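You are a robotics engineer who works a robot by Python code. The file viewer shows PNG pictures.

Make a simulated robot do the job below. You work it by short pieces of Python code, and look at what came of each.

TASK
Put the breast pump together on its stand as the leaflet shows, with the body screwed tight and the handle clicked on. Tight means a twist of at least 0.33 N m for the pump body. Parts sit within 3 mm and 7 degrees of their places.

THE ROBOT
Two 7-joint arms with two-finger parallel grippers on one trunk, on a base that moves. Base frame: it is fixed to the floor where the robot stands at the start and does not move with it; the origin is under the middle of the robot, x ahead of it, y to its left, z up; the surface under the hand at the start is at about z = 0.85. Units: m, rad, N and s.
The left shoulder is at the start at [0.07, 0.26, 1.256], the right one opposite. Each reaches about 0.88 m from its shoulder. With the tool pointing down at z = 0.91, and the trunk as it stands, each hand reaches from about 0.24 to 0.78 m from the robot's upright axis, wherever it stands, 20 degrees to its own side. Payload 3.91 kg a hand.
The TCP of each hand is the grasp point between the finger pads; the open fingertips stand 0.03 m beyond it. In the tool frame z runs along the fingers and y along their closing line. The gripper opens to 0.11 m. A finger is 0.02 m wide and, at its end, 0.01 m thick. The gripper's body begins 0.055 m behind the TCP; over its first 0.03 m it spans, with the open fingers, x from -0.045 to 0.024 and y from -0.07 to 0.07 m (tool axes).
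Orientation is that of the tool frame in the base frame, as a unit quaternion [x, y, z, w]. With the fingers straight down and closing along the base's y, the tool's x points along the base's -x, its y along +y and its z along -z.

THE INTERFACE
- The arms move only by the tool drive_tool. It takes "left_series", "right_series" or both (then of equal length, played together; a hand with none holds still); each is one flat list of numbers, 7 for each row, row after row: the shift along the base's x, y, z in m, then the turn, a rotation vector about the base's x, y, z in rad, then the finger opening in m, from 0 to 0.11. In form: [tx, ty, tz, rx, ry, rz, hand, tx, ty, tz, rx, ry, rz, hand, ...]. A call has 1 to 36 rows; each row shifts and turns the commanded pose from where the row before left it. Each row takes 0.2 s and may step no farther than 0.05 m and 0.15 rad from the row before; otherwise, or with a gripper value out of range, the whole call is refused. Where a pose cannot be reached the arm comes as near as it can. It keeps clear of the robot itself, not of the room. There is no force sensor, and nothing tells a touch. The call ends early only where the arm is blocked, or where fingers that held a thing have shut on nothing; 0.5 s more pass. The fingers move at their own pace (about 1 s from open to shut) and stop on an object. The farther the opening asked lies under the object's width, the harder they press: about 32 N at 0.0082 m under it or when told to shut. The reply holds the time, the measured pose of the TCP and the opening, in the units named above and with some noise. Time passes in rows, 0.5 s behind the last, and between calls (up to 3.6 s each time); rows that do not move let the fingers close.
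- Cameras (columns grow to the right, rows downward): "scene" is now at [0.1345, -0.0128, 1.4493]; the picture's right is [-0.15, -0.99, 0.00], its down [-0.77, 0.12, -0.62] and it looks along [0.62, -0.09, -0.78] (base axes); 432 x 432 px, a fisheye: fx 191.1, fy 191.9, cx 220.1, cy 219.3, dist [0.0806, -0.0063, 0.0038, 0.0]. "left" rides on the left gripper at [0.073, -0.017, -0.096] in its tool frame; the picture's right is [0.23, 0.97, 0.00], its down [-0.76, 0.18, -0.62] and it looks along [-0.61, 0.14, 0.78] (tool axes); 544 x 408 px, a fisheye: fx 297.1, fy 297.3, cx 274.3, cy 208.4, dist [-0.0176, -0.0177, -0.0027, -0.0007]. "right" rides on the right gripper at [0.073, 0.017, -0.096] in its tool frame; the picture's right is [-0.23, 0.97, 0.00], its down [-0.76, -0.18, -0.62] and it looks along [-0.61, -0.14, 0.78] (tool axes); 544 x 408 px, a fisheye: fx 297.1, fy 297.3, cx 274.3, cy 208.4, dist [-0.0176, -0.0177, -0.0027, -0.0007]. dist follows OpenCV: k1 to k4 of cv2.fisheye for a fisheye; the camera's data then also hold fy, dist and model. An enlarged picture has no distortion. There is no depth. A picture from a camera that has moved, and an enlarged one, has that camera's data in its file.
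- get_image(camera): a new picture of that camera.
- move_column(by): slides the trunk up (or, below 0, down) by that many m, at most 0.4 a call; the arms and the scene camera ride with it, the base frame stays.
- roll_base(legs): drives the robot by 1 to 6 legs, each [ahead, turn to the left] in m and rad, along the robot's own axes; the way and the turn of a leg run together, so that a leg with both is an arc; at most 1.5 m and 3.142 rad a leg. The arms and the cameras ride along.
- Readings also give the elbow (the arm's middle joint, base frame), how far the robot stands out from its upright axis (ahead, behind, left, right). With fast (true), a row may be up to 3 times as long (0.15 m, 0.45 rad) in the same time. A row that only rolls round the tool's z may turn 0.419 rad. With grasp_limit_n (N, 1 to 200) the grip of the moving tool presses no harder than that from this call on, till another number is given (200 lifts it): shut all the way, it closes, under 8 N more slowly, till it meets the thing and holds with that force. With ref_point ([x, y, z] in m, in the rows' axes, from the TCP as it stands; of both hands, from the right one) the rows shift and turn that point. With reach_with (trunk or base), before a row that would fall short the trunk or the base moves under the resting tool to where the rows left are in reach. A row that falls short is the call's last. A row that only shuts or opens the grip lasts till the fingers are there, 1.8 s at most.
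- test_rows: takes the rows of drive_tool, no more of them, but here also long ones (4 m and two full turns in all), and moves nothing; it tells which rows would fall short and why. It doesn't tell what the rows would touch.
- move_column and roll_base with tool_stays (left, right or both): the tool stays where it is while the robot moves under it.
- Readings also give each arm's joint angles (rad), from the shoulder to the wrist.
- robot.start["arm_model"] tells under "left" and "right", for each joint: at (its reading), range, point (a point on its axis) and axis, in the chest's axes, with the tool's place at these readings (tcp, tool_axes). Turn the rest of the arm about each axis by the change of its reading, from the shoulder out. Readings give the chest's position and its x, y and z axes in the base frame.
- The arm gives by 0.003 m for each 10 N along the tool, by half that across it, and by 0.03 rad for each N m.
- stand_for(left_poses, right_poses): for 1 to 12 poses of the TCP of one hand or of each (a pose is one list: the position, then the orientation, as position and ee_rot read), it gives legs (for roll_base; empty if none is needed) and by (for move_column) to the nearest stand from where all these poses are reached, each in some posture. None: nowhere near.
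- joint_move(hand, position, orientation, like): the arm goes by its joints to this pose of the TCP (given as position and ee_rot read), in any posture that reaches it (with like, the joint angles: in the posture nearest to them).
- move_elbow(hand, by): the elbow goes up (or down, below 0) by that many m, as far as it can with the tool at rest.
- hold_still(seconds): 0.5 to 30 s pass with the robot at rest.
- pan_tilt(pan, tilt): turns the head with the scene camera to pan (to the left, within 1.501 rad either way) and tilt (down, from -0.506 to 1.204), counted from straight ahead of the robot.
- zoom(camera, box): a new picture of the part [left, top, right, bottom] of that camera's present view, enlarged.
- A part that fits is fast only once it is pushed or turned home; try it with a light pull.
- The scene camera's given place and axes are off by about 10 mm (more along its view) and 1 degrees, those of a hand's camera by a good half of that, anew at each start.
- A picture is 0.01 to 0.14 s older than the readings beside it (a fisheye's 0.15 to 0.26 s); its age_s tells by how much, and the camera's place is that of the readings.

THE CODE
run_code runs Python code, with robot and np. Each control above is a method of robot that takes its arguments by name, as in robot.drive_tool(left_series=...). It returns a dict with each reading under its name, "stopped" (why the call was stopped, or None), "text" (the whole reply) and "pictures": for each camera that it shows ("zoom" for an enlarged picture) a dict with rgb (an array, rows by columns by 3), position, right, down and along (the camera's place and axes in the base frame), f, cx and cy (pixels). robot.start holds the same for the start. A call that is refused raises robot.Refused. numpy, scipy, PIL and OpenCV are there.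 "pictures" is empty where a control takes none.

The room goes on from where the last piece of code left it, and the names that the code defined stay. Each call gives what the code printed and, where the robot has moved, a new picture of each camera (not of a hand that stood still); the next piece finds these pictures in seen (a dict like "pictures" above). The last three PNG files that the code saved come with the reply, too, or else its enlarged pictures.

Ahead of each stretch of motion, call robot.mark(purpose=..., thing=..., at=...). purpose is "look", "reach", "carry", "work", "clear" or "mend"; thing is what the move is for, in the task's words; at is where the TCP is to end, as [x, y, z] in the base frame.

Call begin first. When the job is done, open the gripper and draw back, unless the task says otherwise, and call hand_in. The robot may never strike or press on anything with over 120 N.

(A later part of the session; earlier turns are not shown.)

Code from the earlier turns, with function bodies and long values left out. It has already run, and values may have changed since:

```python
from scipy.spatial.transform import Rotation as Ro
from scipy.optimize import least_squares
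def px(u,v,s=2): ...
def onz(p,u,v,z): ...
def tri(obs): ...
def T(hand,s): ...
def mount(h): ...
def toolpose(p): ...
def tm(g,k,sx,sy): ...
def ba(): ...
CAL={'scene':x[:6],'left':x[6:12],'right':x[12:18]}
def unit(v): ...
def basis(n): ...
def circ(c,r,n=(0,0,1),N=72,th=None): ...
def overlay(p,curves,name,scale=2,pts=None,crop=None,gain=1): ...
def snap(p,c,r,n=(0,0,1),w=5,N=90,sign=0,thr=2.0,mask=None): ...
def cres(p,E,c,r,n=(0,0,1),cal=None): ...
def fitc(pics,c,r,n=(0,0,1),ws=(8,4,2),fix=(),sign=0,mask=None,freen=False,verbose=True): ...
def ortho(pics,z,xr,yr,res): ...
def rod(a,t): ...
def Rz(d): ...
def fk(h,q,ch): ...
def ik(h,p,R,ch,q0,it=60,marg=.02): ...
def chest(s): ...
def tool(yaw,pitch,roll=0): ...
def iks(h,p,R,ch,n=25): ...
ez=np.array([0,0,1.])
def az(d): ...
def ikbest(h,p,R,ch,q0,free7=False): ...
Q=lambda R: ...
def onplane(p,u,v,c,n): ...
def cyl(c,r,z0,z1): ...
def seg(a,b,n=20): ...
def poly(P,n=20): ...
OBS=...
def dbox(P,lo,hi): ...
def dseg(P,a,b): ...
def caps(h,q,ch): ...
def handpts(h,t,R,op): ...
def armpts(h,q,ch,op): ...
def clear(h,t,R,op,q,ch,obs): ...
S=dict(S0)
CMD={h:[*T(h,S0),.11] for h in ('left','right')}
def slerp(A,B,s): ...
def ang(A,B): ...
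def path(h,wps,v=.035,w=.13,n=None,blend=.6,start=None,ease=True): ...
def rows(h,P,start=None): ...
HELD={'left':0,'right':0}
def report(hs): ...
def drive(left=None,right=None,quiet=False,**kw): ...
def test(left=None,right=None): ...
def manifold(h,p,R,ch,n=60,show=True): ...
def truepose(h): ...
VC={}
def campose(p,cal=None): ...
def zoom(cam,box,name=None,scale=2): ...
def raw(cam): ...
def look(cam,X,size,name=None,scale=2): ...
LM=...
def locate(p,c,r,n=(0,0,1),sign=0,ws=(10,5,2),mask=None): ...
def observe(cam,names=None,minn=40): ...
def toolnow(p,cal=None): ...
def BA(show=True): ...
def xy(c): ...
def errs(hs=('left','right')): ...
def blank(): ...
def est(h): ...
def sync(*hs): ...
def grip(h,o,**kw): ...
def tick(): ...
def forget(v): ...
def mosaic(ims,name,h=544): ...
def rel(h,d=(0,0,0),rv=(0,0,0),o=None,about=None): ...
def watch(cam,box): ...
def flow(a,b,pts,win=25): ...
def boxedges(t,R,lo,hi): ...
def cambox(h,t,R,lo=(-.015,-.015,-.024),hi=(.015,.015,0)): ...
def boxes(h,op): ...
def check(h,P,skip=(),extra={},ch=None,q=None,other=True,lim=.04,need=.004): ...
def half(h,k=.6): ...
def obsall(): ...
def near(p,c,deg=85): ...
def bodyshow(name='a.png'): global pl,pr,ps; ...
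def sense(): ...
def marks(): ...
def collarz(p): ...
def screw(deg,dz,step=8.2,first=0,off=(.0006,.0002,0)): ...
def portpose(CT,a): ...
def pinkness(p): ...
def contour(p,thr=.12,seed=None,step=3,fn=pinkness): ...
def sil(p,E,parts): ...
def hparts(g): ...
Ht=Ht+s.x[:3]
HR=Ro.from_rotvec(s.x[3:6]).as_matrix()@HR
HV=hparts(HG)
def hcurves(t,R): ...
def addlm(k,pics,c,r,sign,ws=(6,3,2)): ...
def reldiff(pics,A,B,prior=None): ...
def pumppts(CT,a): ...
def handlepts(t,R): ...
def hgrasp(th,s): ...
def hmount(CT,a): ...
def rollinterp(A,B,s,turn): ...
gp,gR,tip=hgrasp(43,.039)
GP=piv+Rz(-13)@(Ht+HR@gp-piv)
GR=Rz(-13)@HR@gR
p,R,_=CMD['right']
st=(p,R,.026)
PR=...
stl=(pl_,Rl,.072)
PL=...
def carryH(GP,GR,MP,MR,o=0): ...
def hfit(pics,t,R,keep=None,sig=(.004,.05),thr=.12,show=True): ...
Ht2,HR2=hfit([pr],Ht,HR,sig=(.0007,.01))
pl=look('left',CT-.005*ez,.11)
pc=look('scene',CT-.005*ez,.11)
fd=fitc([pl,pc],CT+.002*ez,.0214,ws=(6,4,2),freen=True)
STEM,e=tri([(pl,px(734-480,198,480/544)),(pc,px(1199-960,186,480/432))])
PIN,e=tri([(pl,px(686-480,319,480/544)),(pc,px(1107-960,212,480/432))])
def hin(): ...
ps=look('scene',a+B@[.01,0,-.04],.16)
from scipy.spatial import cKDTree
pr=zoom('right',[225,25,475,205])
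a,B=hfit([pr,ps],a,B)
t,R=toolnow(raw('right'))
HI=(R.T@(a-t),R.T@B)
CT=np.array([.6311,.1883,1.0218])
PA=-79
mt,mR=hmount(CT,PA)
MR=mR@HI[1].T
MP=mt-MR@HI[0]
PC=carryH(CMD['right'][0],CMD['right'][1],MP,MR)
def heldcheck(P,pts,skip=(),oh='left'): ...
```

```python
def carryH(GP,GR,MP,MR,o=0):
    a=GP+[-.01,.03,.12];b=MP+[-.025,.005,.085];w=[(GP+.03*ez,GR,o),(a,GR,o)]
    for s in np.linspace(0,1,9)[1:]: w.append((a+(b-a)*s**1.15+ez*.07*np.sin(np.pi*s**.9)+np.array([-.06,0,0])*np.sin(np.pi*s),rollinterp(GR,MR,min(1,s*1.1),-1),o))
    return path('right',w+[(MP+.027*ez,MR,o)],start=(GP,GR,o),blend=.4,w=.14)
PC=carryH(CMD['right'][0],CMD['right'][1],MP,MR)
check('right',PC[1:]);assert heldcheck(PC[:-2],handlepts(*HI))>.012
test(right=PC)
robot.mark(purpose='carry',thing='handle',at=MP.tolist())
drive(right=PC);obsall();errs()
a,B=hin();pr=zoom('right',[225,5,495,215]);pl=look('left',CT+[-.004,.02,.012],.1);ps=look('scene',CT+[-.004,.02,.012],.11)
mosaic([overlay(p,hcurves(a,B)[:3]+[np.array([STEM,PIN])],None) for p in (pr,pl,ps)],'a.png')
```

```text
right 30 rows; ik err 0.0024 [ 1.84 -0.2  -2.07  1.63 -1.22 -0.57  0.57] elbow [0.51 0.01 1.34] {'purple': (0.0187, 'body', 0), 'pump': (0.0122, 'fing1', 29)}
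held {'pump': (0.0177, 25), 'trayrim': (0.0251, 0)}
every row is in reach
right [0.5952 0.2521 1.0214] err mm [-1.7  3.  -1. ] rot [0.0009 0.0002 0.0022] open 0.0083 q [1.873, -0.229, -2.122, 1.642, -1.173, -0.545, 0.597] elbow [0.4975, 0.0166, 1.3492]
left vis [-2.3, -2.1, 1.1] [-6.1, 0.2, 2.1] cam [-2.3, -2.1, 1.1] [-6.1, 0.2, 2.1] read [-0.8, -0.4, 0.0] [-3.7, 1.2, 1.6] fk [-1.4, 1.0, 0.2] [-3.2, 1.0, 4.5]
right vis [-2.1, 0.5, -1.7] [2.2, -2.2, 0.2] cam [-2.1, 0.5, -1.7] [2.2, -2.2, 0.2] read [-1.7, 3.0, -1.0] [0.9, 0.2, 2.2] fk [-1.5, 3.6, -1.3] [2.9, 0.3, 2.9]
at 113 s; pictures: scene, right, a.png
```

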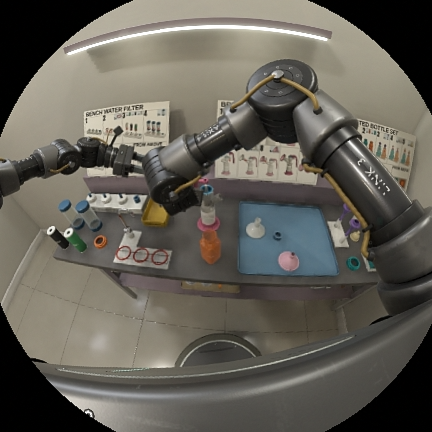

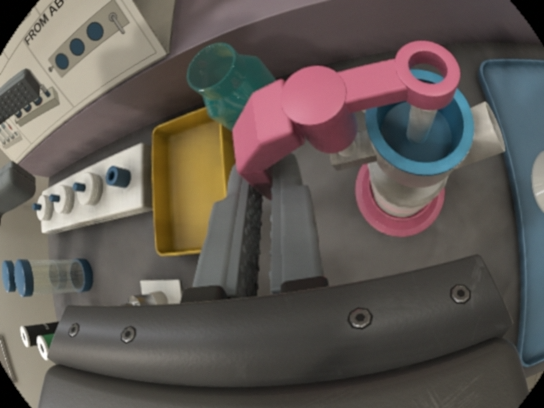

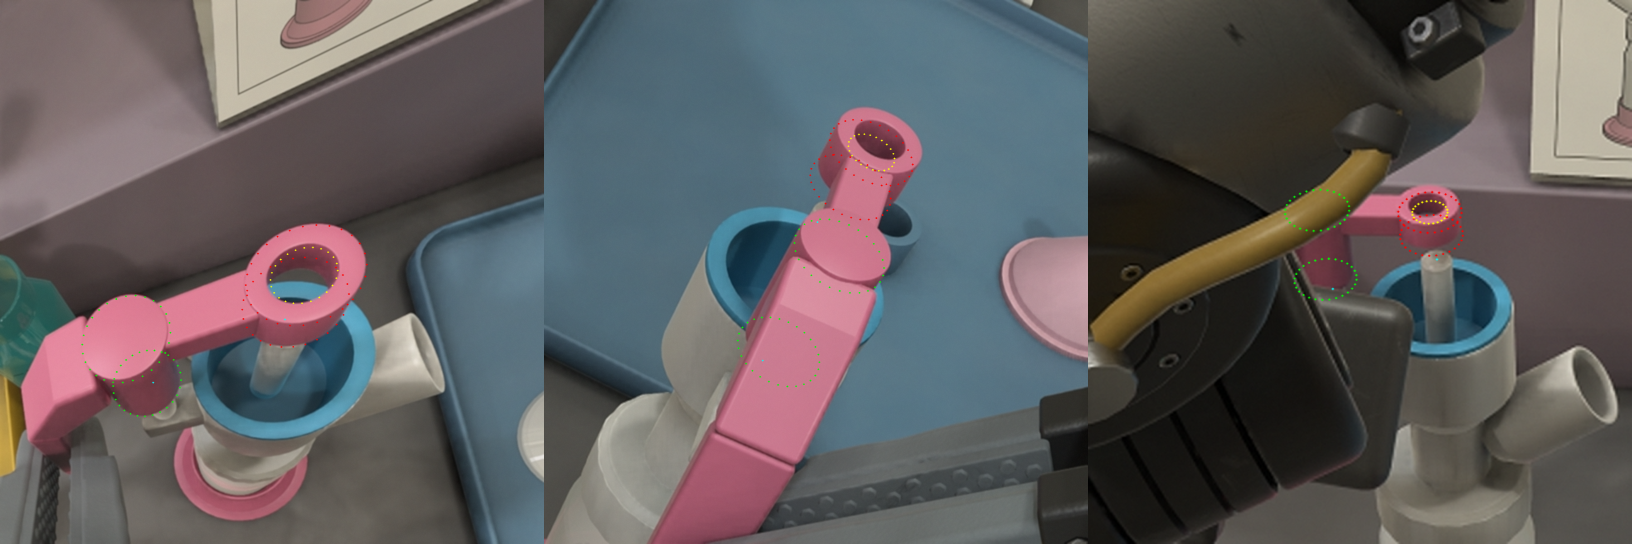

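```python
old=[p for p,_ in fd['obs']]
f=addlm('dtop',old,CT+.002*ez,.0172,1,ws=(5,3,2))
for c in('left','right','scene'): observe(c,[k for k in LM if not(c=='scene' and k=='cap')],minn=30)
BA(False);errs();print(LM['dtop']['c'],LM['dtop']['r'])
STEM,e=tri([(old[0],px(734-480,198,480/544)),(old[1],px(1199-960,186,480/432))]);print('stem',STEM,e)
PIN,e=tri([(old[0],px(686-480,319,480/544)),(old[1],px(1107-960,212,480/432))]);print('pin',PIN,e)
a,B=hfit([pr,pl,ps],*hin());print('ring',a+B@[-.032,0,-.008],'socket',a+B@[0,0,-.025],'up',B[:,2])
mosaic([overlay(p,hcurves(a,B)[:3]+[np.array([STEM,PIN,PIN-.019*ez]),circ(LM['dtop']['c'],LM['dtop']['r']),circ(PIN-.019*ez,.004,N=16)],None) for p in (pr,pl,ps)],'a.png')
```

```text
c [0.6312 0.1878 1.0239] r 0.0171  n [83, 53] med 0.10
left shield_top:no; shield_rim:no; cush_hole:no [ 0.2  0.1 -0.3] n20 m0.38; cush_rim:ok [-2.1 -1.   2. ] n48 m0.11; cap:no [-0.9 -1.2  0.5] n21 m0.74; teal:no [ 0.6 -0.   0.3] n29 m0.44; orange:no [ 1.4  0.  -0.8] n14 m0.52; pur1:no [-0.7 -0.6  2. ] n19 m0.50; dtop:no
right cap:no [-0.1 -0.1 -0. ] n16 m0.57; teal:ok [-0.2  0.3  0.1] n35 m0.49; orange:no; dtop:ok [-1.8 -0.4 -0.7] n50 m0.33
scene shield_top:ok [0.1 0.1 0.1] n80 m0.29; shield_rim:ok [0. 0. 0.] n72 m0.19; cush_hole:ok [-0.   0.1 -0. ] n90 m0.14; cush_rim:ok [-0.  0. -0.] n84 m0.09; teal:no [ 2.3 -0.3  2.5] n16 m0.59; orange:ok [-0.3 -0.5 -0.3] n73 m0.42; pur1:ok [-0.  -0.1  0.1] n90 m0.05; pur2:ok [ 0.6  3.1 -2. ] n30 m0.45; dtop:ok [-0.3  0.7 -0.1] n67 m0.08
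left vis [-1.6, -1.6, 0.6] [-3.6, -1.2, 3.9] cam [-2.3, -2.1, 1.1] [-6.1, 0.2, 2.1] read [-0.8, -0.4, 0.0] [-3.7, 1.2, 1.6] fk [-1.4, 1.0, 0.2] [-3.2, 1.0, 4.5]
right vis [-1.3, 0.6, -2.1] [1.7, -2.4, 0.5] cam [-2.1, 0.5, -1.7] [2.2, -2.2, 0.2] read [-1.7, 3.0, -1.0] [0.9, 0.2, 2.2] fk [-1.5, 3.6, -1.3] [2.9, 0.3, 2.9]
[0.6309 0.1881 1.0241] 0.017064339953062918
stem [0.6311 0.1883 1.0412] [0.0002 0.0002]
pin [0.6247 0.2191 1.0297] [0.0002 0.0002]
hfit [ -0.3   0.3   1.2 -22.8 -10.3   5.9] [179, 255, 49] med mm 0.22
ring [0.6297 0.189  1.0539] socket [0.6236 0.22   1.0361] up [-0.0128  0.0211  0.9997]
at 113 s; pictures: a.png
```

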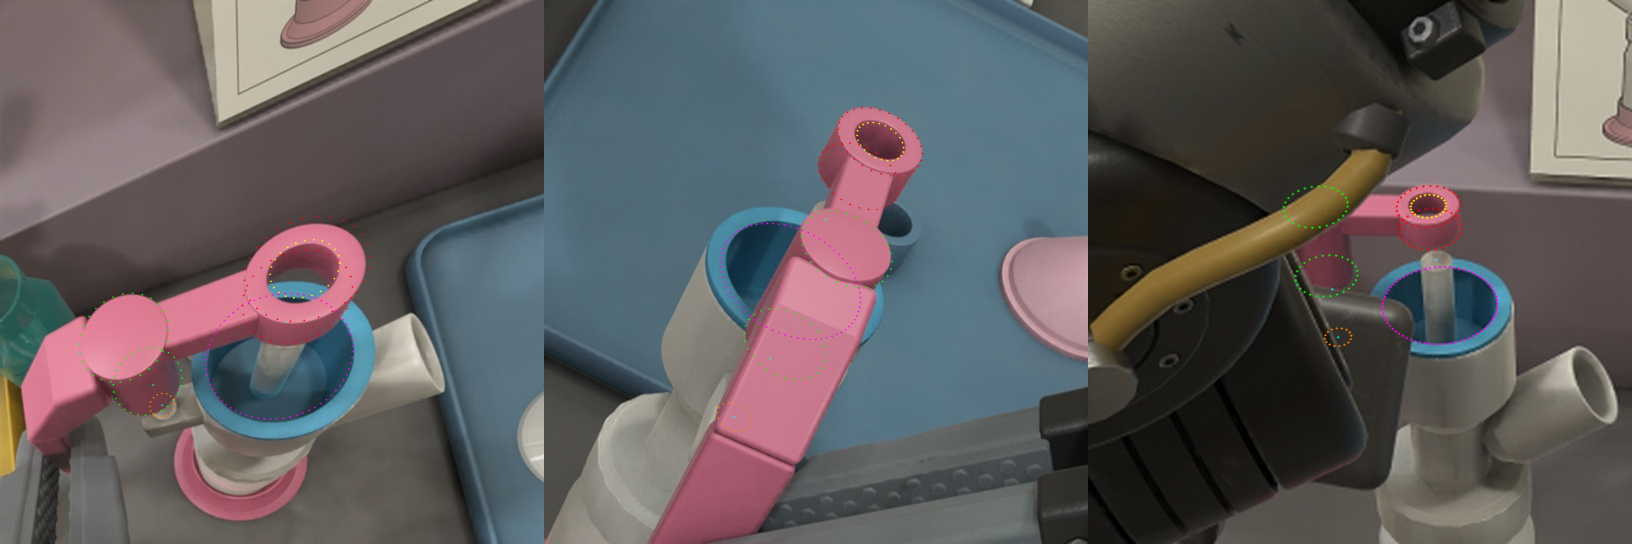

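```python
LM['pur2']['obs']=[o for o in LM['pur2']['obs'] if o[0]['view'][1]<112]
def sameview(p,ref):
    """a hand that has stood still: give its picture the pose found earlier"""
    o,R=campose(ref);campose(p);c=np.r_[p['R0'].T@(o-p['position']),Ro.from_matrix(p['R0'].T@R).as_rotvec()];VC[p['view']]=c-CAL[p['cam']]
def jointfit(pics,t,R,V0,anchors,confn,sig=(.004,.05),vs=None,axisym=False):
    vs=vs or {};n=len(pics);x=np.zeros(6+6*n);v0=[VC.get(p['view'],np.zeros(6)).copy() for p in pics]
    Es=[confn(p) for p in pics];sc=[np.linalg.norm(t-p['position'])/p['f'] for p in pics]
    pose=lambda x:(t+x[:3],Ro.from_rotvec(x[3:6]).as_matrix()@R)
    def setv(x):
        for i,p in enumerate(pics): VC[p['view']]=v0[i]+x[6+6*i:12+6*i]
    for lim,w in ((.003,7),(.0012,4),(.0006,2)):
        setv(x);tt,RR=pose(x);V=[tt+v@RR.T for v in V0]
        Ek=[E[abs(sil(p,E,V))*s<lim] for p,E,s in zip(pics,Es,sc)]
        Ea=[[snap(p,c,r,nn,w,sign=sg,thr=1.5) for c,r,nn,sg in anchors] for p in pics]
        Ea=[[E[sil(p,E,V)>4] if len(E) else E for E in Ep] for p,Ep in zip(pics,Ea)]
        def f(x):
            setv(x);tt,RR=pose(x);V=[tt+v@RR.T for v in V0];r=[x[:3]/sig[0],x[3:6]/sig[1]]
            for i,p in enumerate(pics):
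                k=vs.get(p['cam'],1);r+=[x[6+6*i:9+6*i]/(.0003*k),x[9+6*i:12+6*i]/(.0008*k),sil(p,Ek[i],V)*sc[i]/.0003]
                r+=[cres(p,E,*A[:3])*sc[i]/.0002 for E,A in zip(Ea[i],anchors) if len(E)]
            return np.concatenate(r)
        s=least_squares(f,x,loss='soft_l1',f_scale=1,x_scale=.001,max_nfev=20);x=s.x
    setv(x);print('joint',(x*1e3).round(1).reshape(-1,6).tolist(),[len(E) for E in Ek],[[len(e) for e in E] for E in Ea],'med %.2f'%(np.median(abs(s.fun))*.3))
    return pose(x)
sameview(pl,old[0])
DT=LM['dtop']['c'].copy();LM['dtop']['live']=False
anch=[(DT,LM['dtop']['r'],ez,1)]
a,B=jointfit([pr,pl,ps],a,B,HV,anch,contour,vs={'left':.5})
ring=a+B@[-.032,0,-.008];sock=a+B@[0,0,-.025];print('ring-stem',(ring-STEM)*1e3,'socket-pin',(sock-PIN)*1e3,'up',B[:,2])
mosaic([overlay(p,hcurves(a,B)[:3]+[np.array([STEM,PIN,PIN-.019*ez]),circ(DT,LM['dtop']['r']),circ(PIN-.019*ez,.004,N=16)],None) for p in (pr,pl,ps)],'a.png')
```

```text
joint [[1.2, 0.2, -0.6, 12.2, 8.1, -5.4], [-0.2, -1.0, 0.2, 0.2, -0.3, 0.6], [-0.1, 0.0, 0.4, 0.0, -1.1, -0.1], [0.0, -0.0, -0.1, 0.0, 0.3, -0.0]] [197, 255, 45] [[55], [35], [67]] med 0.14
ring-stem [-0.4776  0.9081 11.6397] socket-pin [-0.0868  1.403   5.9031] up [-0.0045  0.0089  1.    ]
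at 113 s; pictures: a.png
```

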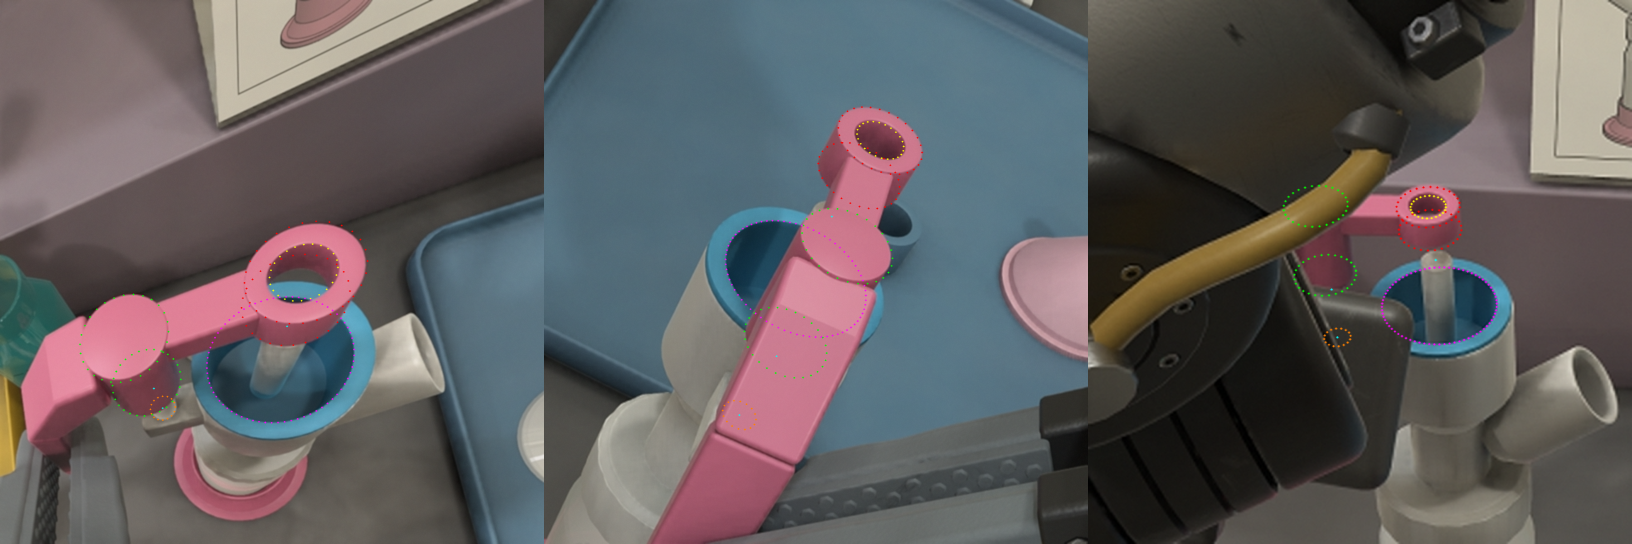

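```python
t,R=toolnow(pr);HI=(R.T@(a-t),R.T@B)
def hmeasure(name='a.png'):
    global pr,pl,ps,a,B,ring,sock
    observe('scene',['shield_top','shield_rim','cush_hole','cush_rim','pur1']);BA(False)
    pr=zoom('right',[225,5,495,215]);pl=look('left',CT+[-.004,.02,.005],.1);ps=look('scene',CT+[-.004,.015,.005],.1)
    sameview(pl,old[0])
    a,B=jointfit([pr,pl,ps],*hin(),HV,anch,contour,vs={'left':.5,'right':2})
    ring=a+B@[-.032,0,-.008];sock=a+B@[0,0,-.025];print('ring-stem',(ring-STEM)*1e3,'socket-pin',(sock-PIN)*1e3,'up',B[:,2])
    mosaic([overlay(p,hcurves(a,B)[:3]+[np.array([STEM,PIN]),circ(DT,LM['dtop']['r']),circ(PIN-.02*ez,.004,N=16)],None) for p in (pr,pl,ps)],name,480)
w=rel('right',[.0002,-.0013,-.0045],[.003,.002,0],about=sock)
drive(right=path('right',[w],n=2));hmeasure()
```

```text
right [0.5957 0.2497 1.0174] err mm [-1.4  1.8 -0.7] rot [ 0.0005 -0.0014  0.0011] open 0.0083 q [1.866, -0.227, -2.128, 1.646, -1.173, -0.553, 0.602] elbow [0.5024, 0.0143, 1.3475]
scene shield_top:ok [ 0.1 -0.1  0.1] n79 m0.23; shield_rim:ok [-0. -0. -0.] n71 m0.21; cush_hole:ok [0.1 0.1 0. ] n90 m0.17; cush_rim:ok [0.1 0.  0. ] n84 m0.10; pur1:ok [ 0.1  0.2 -0. ] n74 m0.05
joint [[0.2, 1.0, 0.7, -1.0, -0.6, -0.8], [-1.1, -0.2, -0.2, 0.6, -0.1, 3.1], [-0.1, 0.1, 0.4, -0.3, -0.4, -0.1], [0.0, -0.0, 0.0, 0.4, 0.2, -0.2]] [246, 262, 53] [[53], [35], [68]] med 0.14
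ring-stem [-0.1884 -0.35    8.2702] socket-pin [0.1993 0.1541 2.5513] up [-0.0033  0.0086  1.    ]
at 114 s; pictures: scene, right, a.png
```

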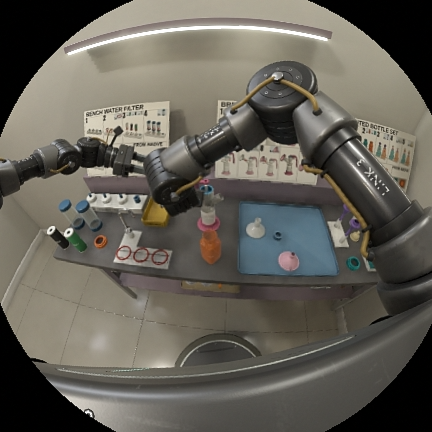

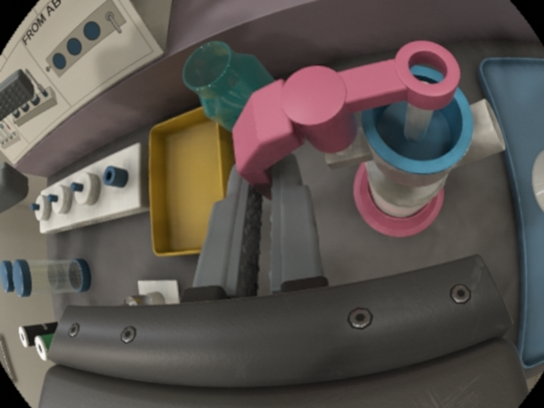

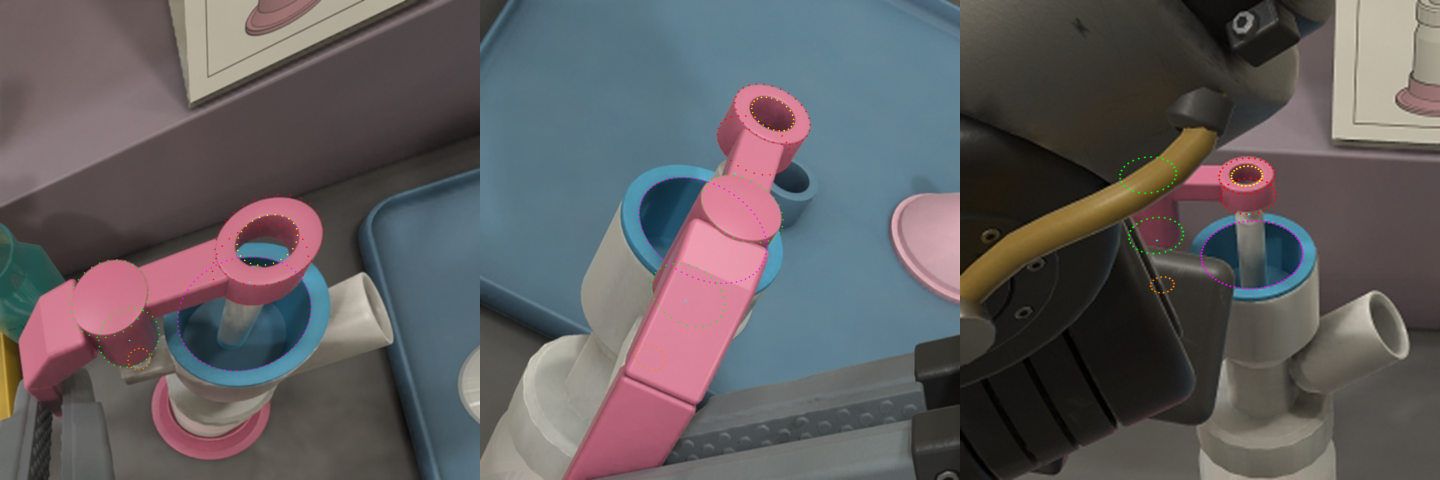

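```python
drive(right=path('right',[rel('right',[0,0,-.013])],v=.0035));hmeasure()
```

```text
right [0.5962 0.2486 1.0045] err mm [-0.9  0.7 -0.6] rot [-0.0007  0.0027  0.0034] open 0.0083 q [1.824, -0.22, -2.119, 1.628, -1.183, -0.588, 0.583] elbow [0.5048, 0.0142, 1.3328]
scene shield_top:ok [ 0.3 -0.2  0.3] n80 m0.23; shield_rim:ok [ 0.2 -0.2  0.2] n70 m0.20; cush_hole:ok [ 0.3 -0.1  0.2] n90 m0.18; cush_rim:ok [ 0.3 -0.1  0.2] n84 m0.12; pur1:no [-2.3  1.  -3.2] n23 m0.48
joint [[-0.4, -0.4, -1.6, 7.5, -2.0, -2.9], [0.7, 0.9, 1.4, 4.5, 1.4, 3.3], [-0.3, 0.1, 0.3, -0.2, -0.4, -0.2], [0.0, -0.1, -0.1, 0.6, 0.1, 0.2]] [280, 222, 52] [[46], [48], [65]] med 0.13
ring-stem [-0.6395 -0.6816 -5.1132] socket-pin [ -0.2139  -0.0261 -10.5691] up [-0.0039  0.0001  1.    ]
at 115 s; pictures: scene, right, a.png
```

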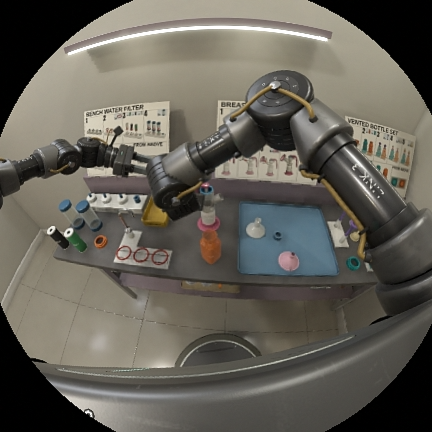

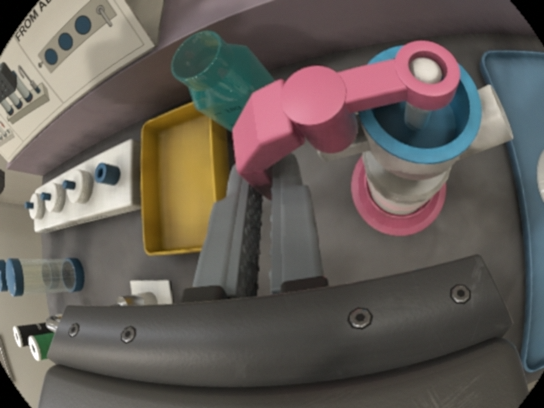

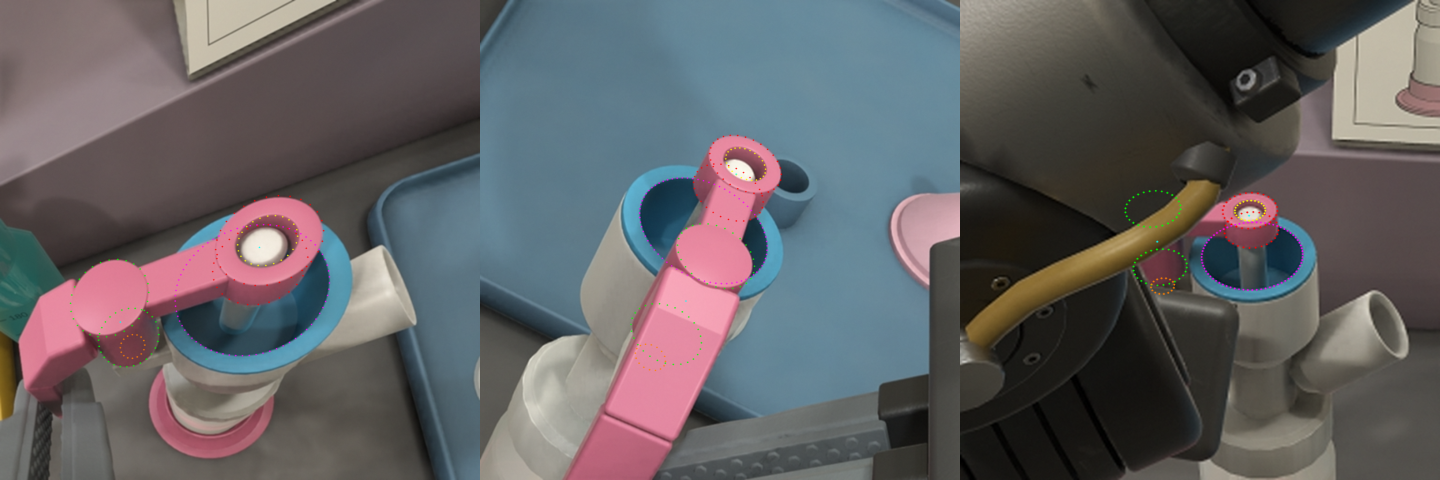

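```python
robot.mark(purpose='work',thing='handle',at=(CMD['right'][0]-.0085*ez).tolist())
drive(right=path('right',[rel('right',[.0002,0,-.0125])],v=.0035));hmeasure();errs(['right'])
```

```text
right [0.5932 0.2504 0.996 ] err mm [-4.1  2.5  3.4] rot [-0.0023 -0.0174  0.0043] open 0.0084 q [1.803, -0.236, -2.135, 1.616, -1.185, -0.614, 0.586] elbow [0.5031, 0.0193, 1.3226]
scene shield_top:ok [-0.   0.1 -0. ] n84 m0.31; shield_rim:ok [-0.1  0.1 -0.1] n69 m0.19; cush_hole:ok [-0.2  0.  -0.1] n90 m0.13; cush_rim:ok [-0.2  0.  -0.1] n84 m0.09; pur1:no [1.2 0.4 0.9] n31 m0.37
joint [[1.7, -0.6, 0.1, 3.9, 2.0, -4.0], [0.8, -0.6, -0.1, 9.7, -0.6, -0.6], [-0.1, -1.2, 0.8, 0.2, -0.3, -0.3], [0.2, -0.1, 0.1, 0.6, 1.2, 8.4]] [276, 194, 56] [[57], [55], [56]] med 0.15
ring-stem [ -0.7036  -0.5419 -12.9363] socket-pin [ -0.1224  -0.0084 -18.6691] up [-0.0177  0.0063  0.9998]
right vis [-0.4, 0.2, 2.6] [-1.5, -28.8, 2.3] cam [-2.2, 1.0, 2.5] [-2.1, -19.5, 5.1] read [-4.1, 2.5, 3.4] [-2.3, -17.4, 4.3] fk [-2.9, 1.1, 4.9] [-2.9, -19.7, 6.7]
at 117 s; pictures: scene, right, a.png
```

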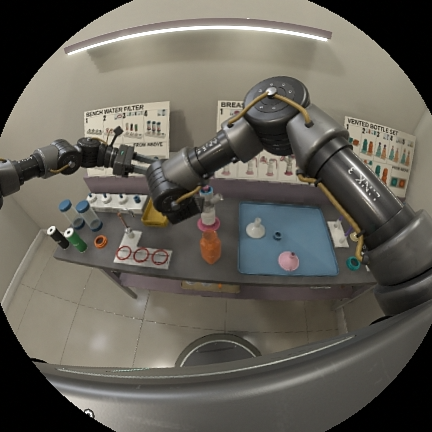

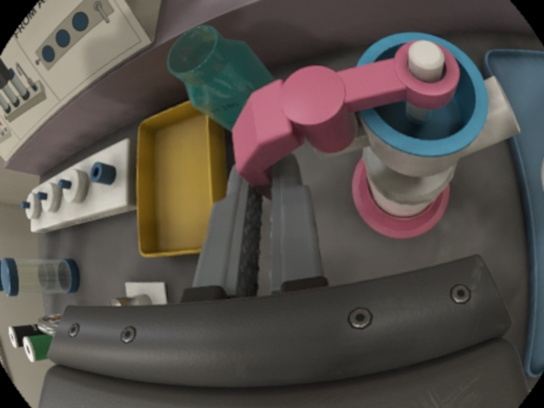

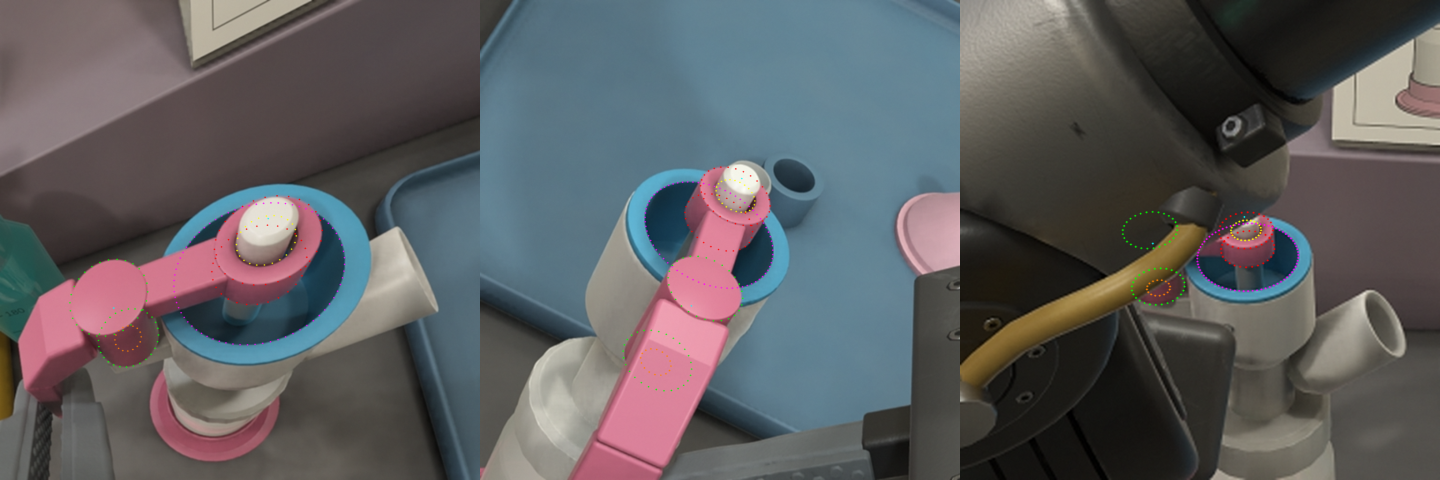

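```python
bx=[290,20,520,240];w0=zoom('right',bx);s0=look('scene',CT+[0,.005,-.005],.085)
drive(right=path('right',[rel('right',[-.0002,0,.008])],v=.003));w1=zoom('right',bx);s1=look('scene',CT+[0,.005,-.005],.085);errs(['right'])
mosaic([w1['rgb'],np.clip(abs(w0['rgb'].astype(int)-w1['rgb'])*4,0,255).astype(np.uint8),s0['rgb'],s1['rgb']],'a.png',400)
```

```text
right [0.5955 0.2496 1.0011] err mm [-1.6  1.7  0.5] rot [-0.0004  0.0001  0.0032] open 0.0084 q [1.813, -0.223, -2.119, 1.623, -1.185, -0.595, 0.583] elbow [0.5075, 0.016, 1.3286]
right vis [-2.2, -0.3, -0.5] [1.0, 1.4, 1.1] cam [-2.2, -0.3, -0.5] [1.0, 1.4, 1.1] read [-1.6, 1.7, 0.5] [-0.4, 0.1, 3.2] fk [-1.9, 1.5, 0.6] [0.7, -1.0, 0.7]
at 118 s; pictures: scene, right, a.png
```

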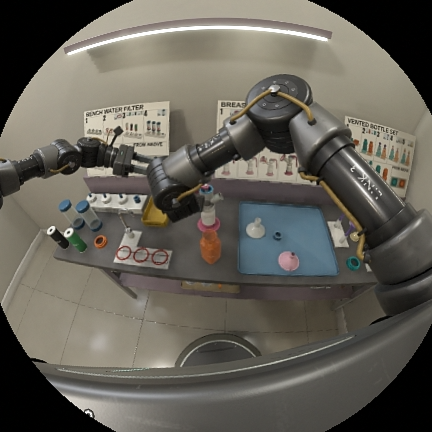

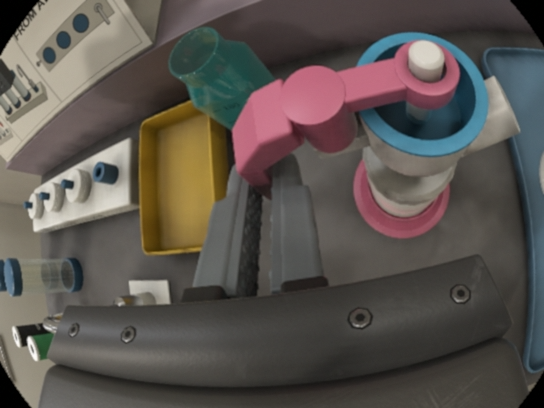

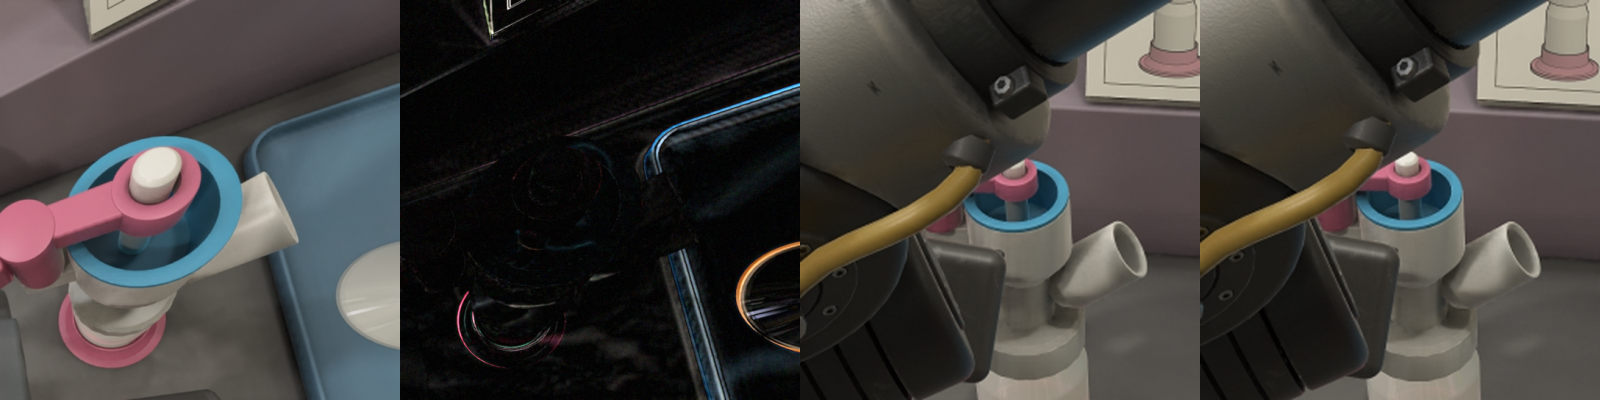

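```python
CT=np.array([.6309,.1881,1.0218]);PA=-78.3
def setpump(): OBS['pump']=np.r_[pumppts(CT,PA),handlepts(*hmount(CT,PA))]
setpump();SH=xy(LM['shield_top']['c']);CU=xy(LM['cush_hole']['c']);ch=chest(S)
f=lambda c:{k:(round(float(v[0]),3),v[1]) for k,v in c.items() if v[0]<.05}
ql=np.array(S['left_joint angles']);qr=[1.4,.8,-1.7,1.9,-.4,0,-1.8]
for ps_,ph in ((-35,50),(-45,50),(-40,60),(-30,60)):
    R=tool(ps_,ph)
    for n,c,z,k in (('shield',SH,.902,.018),('cushion',CU,.899,.022)):
        p=c+z*ez-k*R[:,2];q,e,m,el=ikbest('left',p,R,ch,ql,True);print(ps_,ph,n,'e%.3f m%.2f'%(e,m),q.round(2),f(clear('left',p,R,.04,q,ch,{a:b for a,b in OBS.items() if a!=n})))
def lhand(fn,ph,yaw):
    """left tool pose that points the held part's face along fn, with its fingers toward yaw"""
    e=az(yaw)-.15*ez;e=unit(e-fn*(e@fn));c,s=np.cos(np.radians(ph)),np.sin(np.radians(ph));z=s*fn+c*e;x=-c*fn+s*e;return np.c_[x,np.cross(z,x),z]
for HO,ry,rp in (([.61,-.03,1.10],90,0),([.62,-.02,1.10],95,-5),([.62,-.02,1.10],100,5)):
    Rr=tool(ry,rp);fn=-Rr[:,2];Rl=lhand(fn,50,-45);HO=np.array(HO)
    for h,p,R,q0 in (('left',HO-.049*fn-.018*Rl[:,2],Rl,ql),('right',HO+.06*fn,Rr,qr)):
        q,e,m,el=ikbest(h,p,R,ch,q0,True);print(HO,ry,rp,h,'e%.3f m%.2f'%(e,m),q.round(2),f(clear(h,p,R,.04,q,ch,OBS)))
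RS=tool(-74,50);STD=CT-.015*ez-.017*RS[:,2];q,e,m,el=ikbest('left',STD,RS,ch,ql,True);print('steady e%.3f m%.2f'%(e,m),q.round(2),f(clear('left',STD,RS,.06,q,ch,OBS)),f(clear('left',STD,RS,.042,q,ch,{'h':handlepts(*hmount(CT,PA))})))
c,n=portpose(CT,PA);RI=tool(PA+180,30)
for d in (.065,.1): q,e,m,el=ikbest('right',c+d*n,RI,ch,qr,True);print('ins e%.3f m%.2f'%(e,m),q.round(2))
blank()
```

```text
-35 50 shield e0.000 m0.29 [ 1.23 -0.11 -1.55  1.33 -0.8  -0.56 -1.44] {'orange': (0.042, 'neck'), 'pump': (0.048, 'body'), 'holder': (0.04, 'tip1'), 'trayrim': (0.048, 'tip-1'), 'table': (0.032, 'hand')}
-35 50 cushion e0.000 m0.07 [ 0.9  -0.34 -1.34  1.45 -1.   -1.05 -1.46] {'trayrim': (0.038, 'tip1'), 'table': (0.032, 'hand')}
-45 50 shield e0.000 m0.31 [ 1.26 -0.09 -1.59  1.3  -0.76 -0.38 -1.59] {'orange': (0.04, 'neck'), 'pump': (0.033, 'body'), 'holder': (0.041, 'tip1'), 'table': (0.032, 'hand')}
-45 50 cushion e0.000 m0.11 [ 1.04 -0.3  -1.47  1.46 -0.94 -0.81 -1.47] {'trayrim': (0.036, 'tip1'), 'table': (0.032, 'hand')}
-40 60 shield e0.000 m0.18 [ 1.35 -0.22 -1.62  1.15 -0.95 -0.33 -1.4 ] {'pump': (0.042, 'body'), 'holder': (0.04, 'tip1'), 'trayrim': (0.048, 'tip-1'), 'table': (0.033, 'hand')}
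-40 60 cushion e0.041 m0.02 [ 1.23 -0.38 -1.62  1.33 -1.12 -0.58 -1.11] {'trayrim': (0.036, 'tip1'), 'table': (0.033, 'hand')}
-30 60 shield e0.000 m0.16 [ 1.32 -0.24 -1.58  1.16 -1.01 -0.46 -1.23] {'holder': (0.04, 'tip1'), 'trayrim': (0.045, 'tip-1'), 'table': (0.033, 'hand')}
-30 60 cushion e0.070 m0.02 [ 0.92 -0.38 -1.21  1.26 -1.43 -1.03 -1.19] {'trayrim': (0.039, 'tip1'), 'table': (0.033, 'hand')}
[ 0.61 -0.03  1.1 ] 90 0 left e0.000 m0.63 [ 1.13  0.23 -1.39  1.8  -0.18 -0.36 -0.21] {'pump': (0.029, 'cam')}
[ 0.61 -0.03  1.1 ] 90 0 right e0.000 m0.54 [ 0.89  1.33 -1.28  1.97  0.09  0.61 -1.92] {}
[ 0.62 -0.02  1.1 ] 95 -5 left e0.000 m0.63 [ 1.14  0.23 -1.39  1.84 -0.15 -0.5  -0.32] {'pump': (0.042, 'cam')}
[ 0.62 -0.02  1.1 ] 95 -5 right e0.000 m0.68 [ 0.87  1.23 -1.26  1.83  0.12  0.77 -1.91] {}
[ 0.62 -0.02  1.1 ] 100 5 left e0.000 m0.62 [ 1.1   0.22 -1.38  1.87 -0.15 -0.57 -0.05] {'pump': (0.038, 'cam')}
[ 0.62 -0.02  1.1 ] 100 5 right e0.000 m0.70 [ 1.07  1.24 -1.3   1.81 -0.18  0.8  -1.96] {}
steady e0.000 m0.64 [ 1.62  0.24 -1.8   1.31 -0.74  0.44 -1.96] {'pump': (0.009, 'tip1')} {'h': (0.01, 'fing-1')}
ins e0.000 m0.88 [ 1.35  0.77 -1.51  1.63 -0.57  0.39 -2.03]
ins e0.000 m0.86 [ 1.38  0.84 -1.51  1.66 -0.6   0.44 -2.03]
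at 118 s; pictures: z.png
```

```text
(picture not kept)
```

```python
def check2(PL,PR,need=.015):
    ch=chest(S);N=max(len(PL),len(PR));ql=np.array(S['left_joint angles']);qr=np.array(S['right_joint angles']);best=(9,)
    for i in range(N):
        a=PL[min(i,len(PL)-1)];b=PR[min(i,len(PR)-1)]
        ql=ikbest('left',a[0],a[1],ch,ql,True)[0];qr=ikbest('right',b[0],b[1],ch,qr,True)[0]
        d=clear('left',a[0],a[1],max(a[2],HELD['left']),ql,ch,{'o':armpts('right',qr,ch,max(b[2],HELD['right']))})['o'];best=min(best,(round(float(d[0]),3),d[1],i))
    print('between arms',best);assert best[0]>need
HO=np.array([.615,-.02,1.105]);RHO=tool(95,-3);fn=-RHO[:,2];RLH=lhand(fn,48,-45)
p,R,_=CMD['right'];p=p-.0042*ez;P0=[(p,R,0),(p,R,.022)]
PR=path('right',[(p-.05*R[:,2],None,None),([.52,.16,1.11],slerp(R,RHO,.25),.05),([.56,-.06,1.13],slerp(R,RHO,.8),.092),(HO+.06*fn,RHO,None)],start=P0[-1],blend=.45,v=.035)
RP=tool(-40,48);GS_=SH+.902*ez-.018*RP[:,2];PRE=GS_+.032*ez-.005*RP[:,2]
PL=[tuple(CMD['left'])]*8+path('left',[([.60,.27,1.14],tool(-55,34),.04),([.60,.06,1.12],tool(-42,45),None),(PRE+[-.003,0,.05],RP,None),(PRE,None,None)],blend=.45,v=.04)
HELD['right']=0
check('right',PR[2:]);check('left',PL,other=False);check2(PL,PR)
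LHP=HO-.049*fn-.018*RLH[:,2]
PL2=path('left',[(GS_+.06*ez,None,None),(GS_+[-.012,.005,.16],slerp(RP,RLH,.45),None),(LHP,RLH,None)],start=(GS_,RP,.01))
check('left',PL2,other=False,skip=['shield'])
Rc=tool(-48,42);GC=CU+.899*ez-.022*Rc[:,2]
test(left=PL+[(GS_,RP,.04)]+PL2+path('left',[(GC+.08*ez,Rc,None),(GC,Rc,None)],start=PL2[-1]),right=PR+[PR[-1]]*25+path('right',[(c+.11*n,RI,None),(c+.06*n,RI,None)],start=PR[-1]));blank()
```

```text
right 14 rows; ik err 0.0105 [ 0.66  1.21 -0.91  1.87 -0.12  0.74 -1.97] elbow [ 0.43 -0.5   1.15] {'pump': (0.0265, 'tip1', 0)}
left 23 rows; ik err 0.0002 [ 1.32 -0.07 -1.58  1.41 -0.79 -0.47 -1.42] elbow [0.39 0.35 1.16] {'shield': (0.0111, 'tip1', 22)}
between arms (0.05, 'body', 19)
left 17 rows; ik err 0.0001 [ 1.03  0.2  -1.25  1.88 -0.26 -0.57 -0.34] elbow [0.32 0.44 1.07] {}
right hand would fall short: row 5, 6 (row 5: joint 4 at its end (1 is at the shoulder); short by 0.044 m and 0.157 rad; another posture of the arm reaches the last pose; with reach_with the robot looks for a place from which the rows are in reach)
at 118 s; pictures: scene, z.png
```

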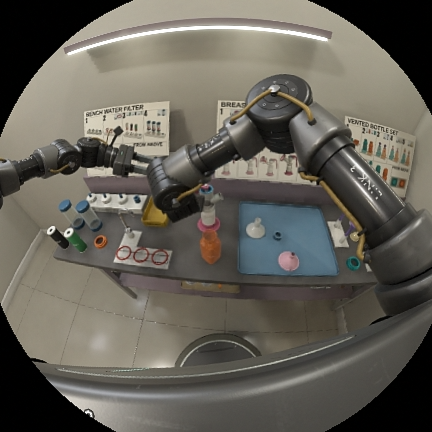

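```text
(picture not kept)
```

```python
PR=path('right',[(p-.045*R[:,2],None,None),([.555,.20,1.115],slerp(R,RHO,.2),.05),([.635,.04,1.13],slerp(R,RHO,.68),.092),(HO+.06*fn,RHO,None)],start=P0[-1],blend=.45,v=.035,w=.11)
check('right',PR[2:]);check2(PL,PR);test(left=PL,right=PR)
test(left=PL+[(GS_,RP,.04)]+PL2+path('left',[(GC+.08*ez,Rc,None),(GC,Rc,None)],start=PL2[-1]),right=PR+[PR[-1]]*25+path('right',[(c+.11*n,RI,None),(c+.06*n,RI,None)],start=PR[-1]));blank()
```

```text
right 16 rows; ik err 0.0002 [ 0.68  1.22 -0.93  1.87 -0.1   0.74 -1.97] elbow [ 0.43 -0.5   1.15] {'pump': (0.0201, 'tip1', 0)}
between arms (0.05, 'body', 19)
every row is in reach
every row is in reach
at 118 s; pictures: scene, z.png
```

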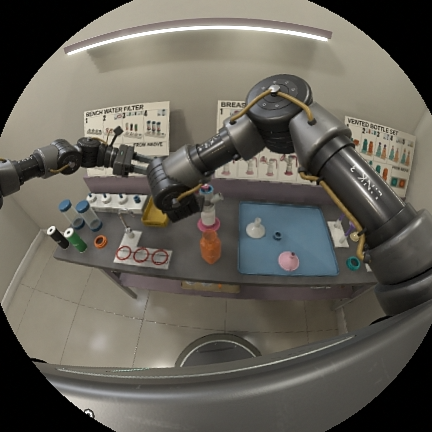

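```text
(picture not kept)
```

```python
check('right',PR[:4],need=.003)
robot.mark(purpose='clear',thing='handle',at=(p-.045*R[:,2]).tolist())
drive(right=[(p+.002*ez,R,0),P0[0],P0[0],P0[1]],quiet=True)
robot.mark(purpose='reach',thing='shield',at=GS_.tolist())
drive(left=PL,right=PR)
for c_ in('left','right','scene'): observe(c_,[k for k in LM if not(c_=='scene' and k=='cap')],minn=45)
BA(False);errs()
pl=look('left',SH+.885*ez,.11);pr=look('right',CT-.03*ez,.2)
cs=[circ(SH+z*ez,r) for z,r in ((.9146,.0102),(.884,.0102),(.855,.0362))]
mosaic([overlay(pl,cs,None),overlay(pr,[circ(portpose(CT,PA)[0],.0106,portpose(CT,PA)[1]),circ(CT+.0022*ez,.0171)],None)],'a.png',480)
```

```text
right 4 rows; ik err 0.0002 [ 2.06 -0.15 -2.11  2.03 -1.18 -0.69  0.75] elbow [ 0.49 -0.02  1.42] {'pump': (0.0054, 'tip-1', 0)}
left [0.6222 0.0144 0.9514] err mm [-0.8 -2.1  0.3] rot [-0.0049 -0.0017 -0.0034] open 0.0392 q [1.642, -0.176, -2.103, 1.461, -0.415, -0.284, -1.021] elbow [0.4063, 0.3188, 1.2658]
right [ 0.6171 -0.0797  1.1028] err mm [-3.1 -0.   0.9] rot [-0.0012 -0.0013 -0.0002] open 0.0913 q [1.328, 1.255, -1.862, 1.871, 0.353, 0.726, -1.822] elbow [0.4629, -0.4912, 1.2141]
left shield_top:no [-0.3  0.3 -0.1] n20 m0.84; shield_rim:ok [-0.7 -0.1 -0. ] n50 m0.24; cush_hole:no [-0.8 -0.3  0.8] n71 m0.76; cush_rim:ok [-1.  -0.2  0.6] n83 m0.30
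right shield_top:no; shield_rim:no; cap:ok [-1.2  0.3  0.1] n49 m0.31; teal:ok [-1.6  0.3  0.2] n68 m0.51; orange:no [-0.3  0.3  0.7] n31 m0.58
scene shield_top:no [-0.2 -5.3  0.2] n15 m0.42; shield_rim:ok [-1.5 -0.1 -1.2] n48 m0.23; cush_hole:ok [-0.2 -0.3 -0. ] n90 m0.15; cush_rim:ok [-0.2 -0.3 -0. ] n84 m0.08; teal:no [ 0.1 -0.9 -0.4] n25 m0.68; orange:ok [-0.2 -0.6 -0.3] n69 m0.38; pur1:ok [-0.2 -0.2 -0. ] n90 m0.08; pur2:no [ 0.6  2.5 -1.4] n18 m0.37
left vis [-0.7, -3.3, 0.4] [-5.2, -4.6, -0.8] cam [-1.3, -3.2, 1.1] [-6.0, -3.0, -1.0] read [-0.8, -2.1, 0.3] [-4.9, -1.7, -3.4] fk [-1.0, -4.7, -0.1] [-7.1, -0.8, -1.9]
right vis [-1.2, -0.7, -2.3] [-1.5, 1.1, -0.7] cam [-1.7, -0.6, -2.3] [-1.4, 1.7, 0.8] read [-3.1, -0.0, 0.9] [-1.2, -1.3, -0.2] fk [-1.9, -1.6, -0.8] [-1.4, -1.1, 2.1]
at 124 s; pictures: scene, right, left, a.png
```

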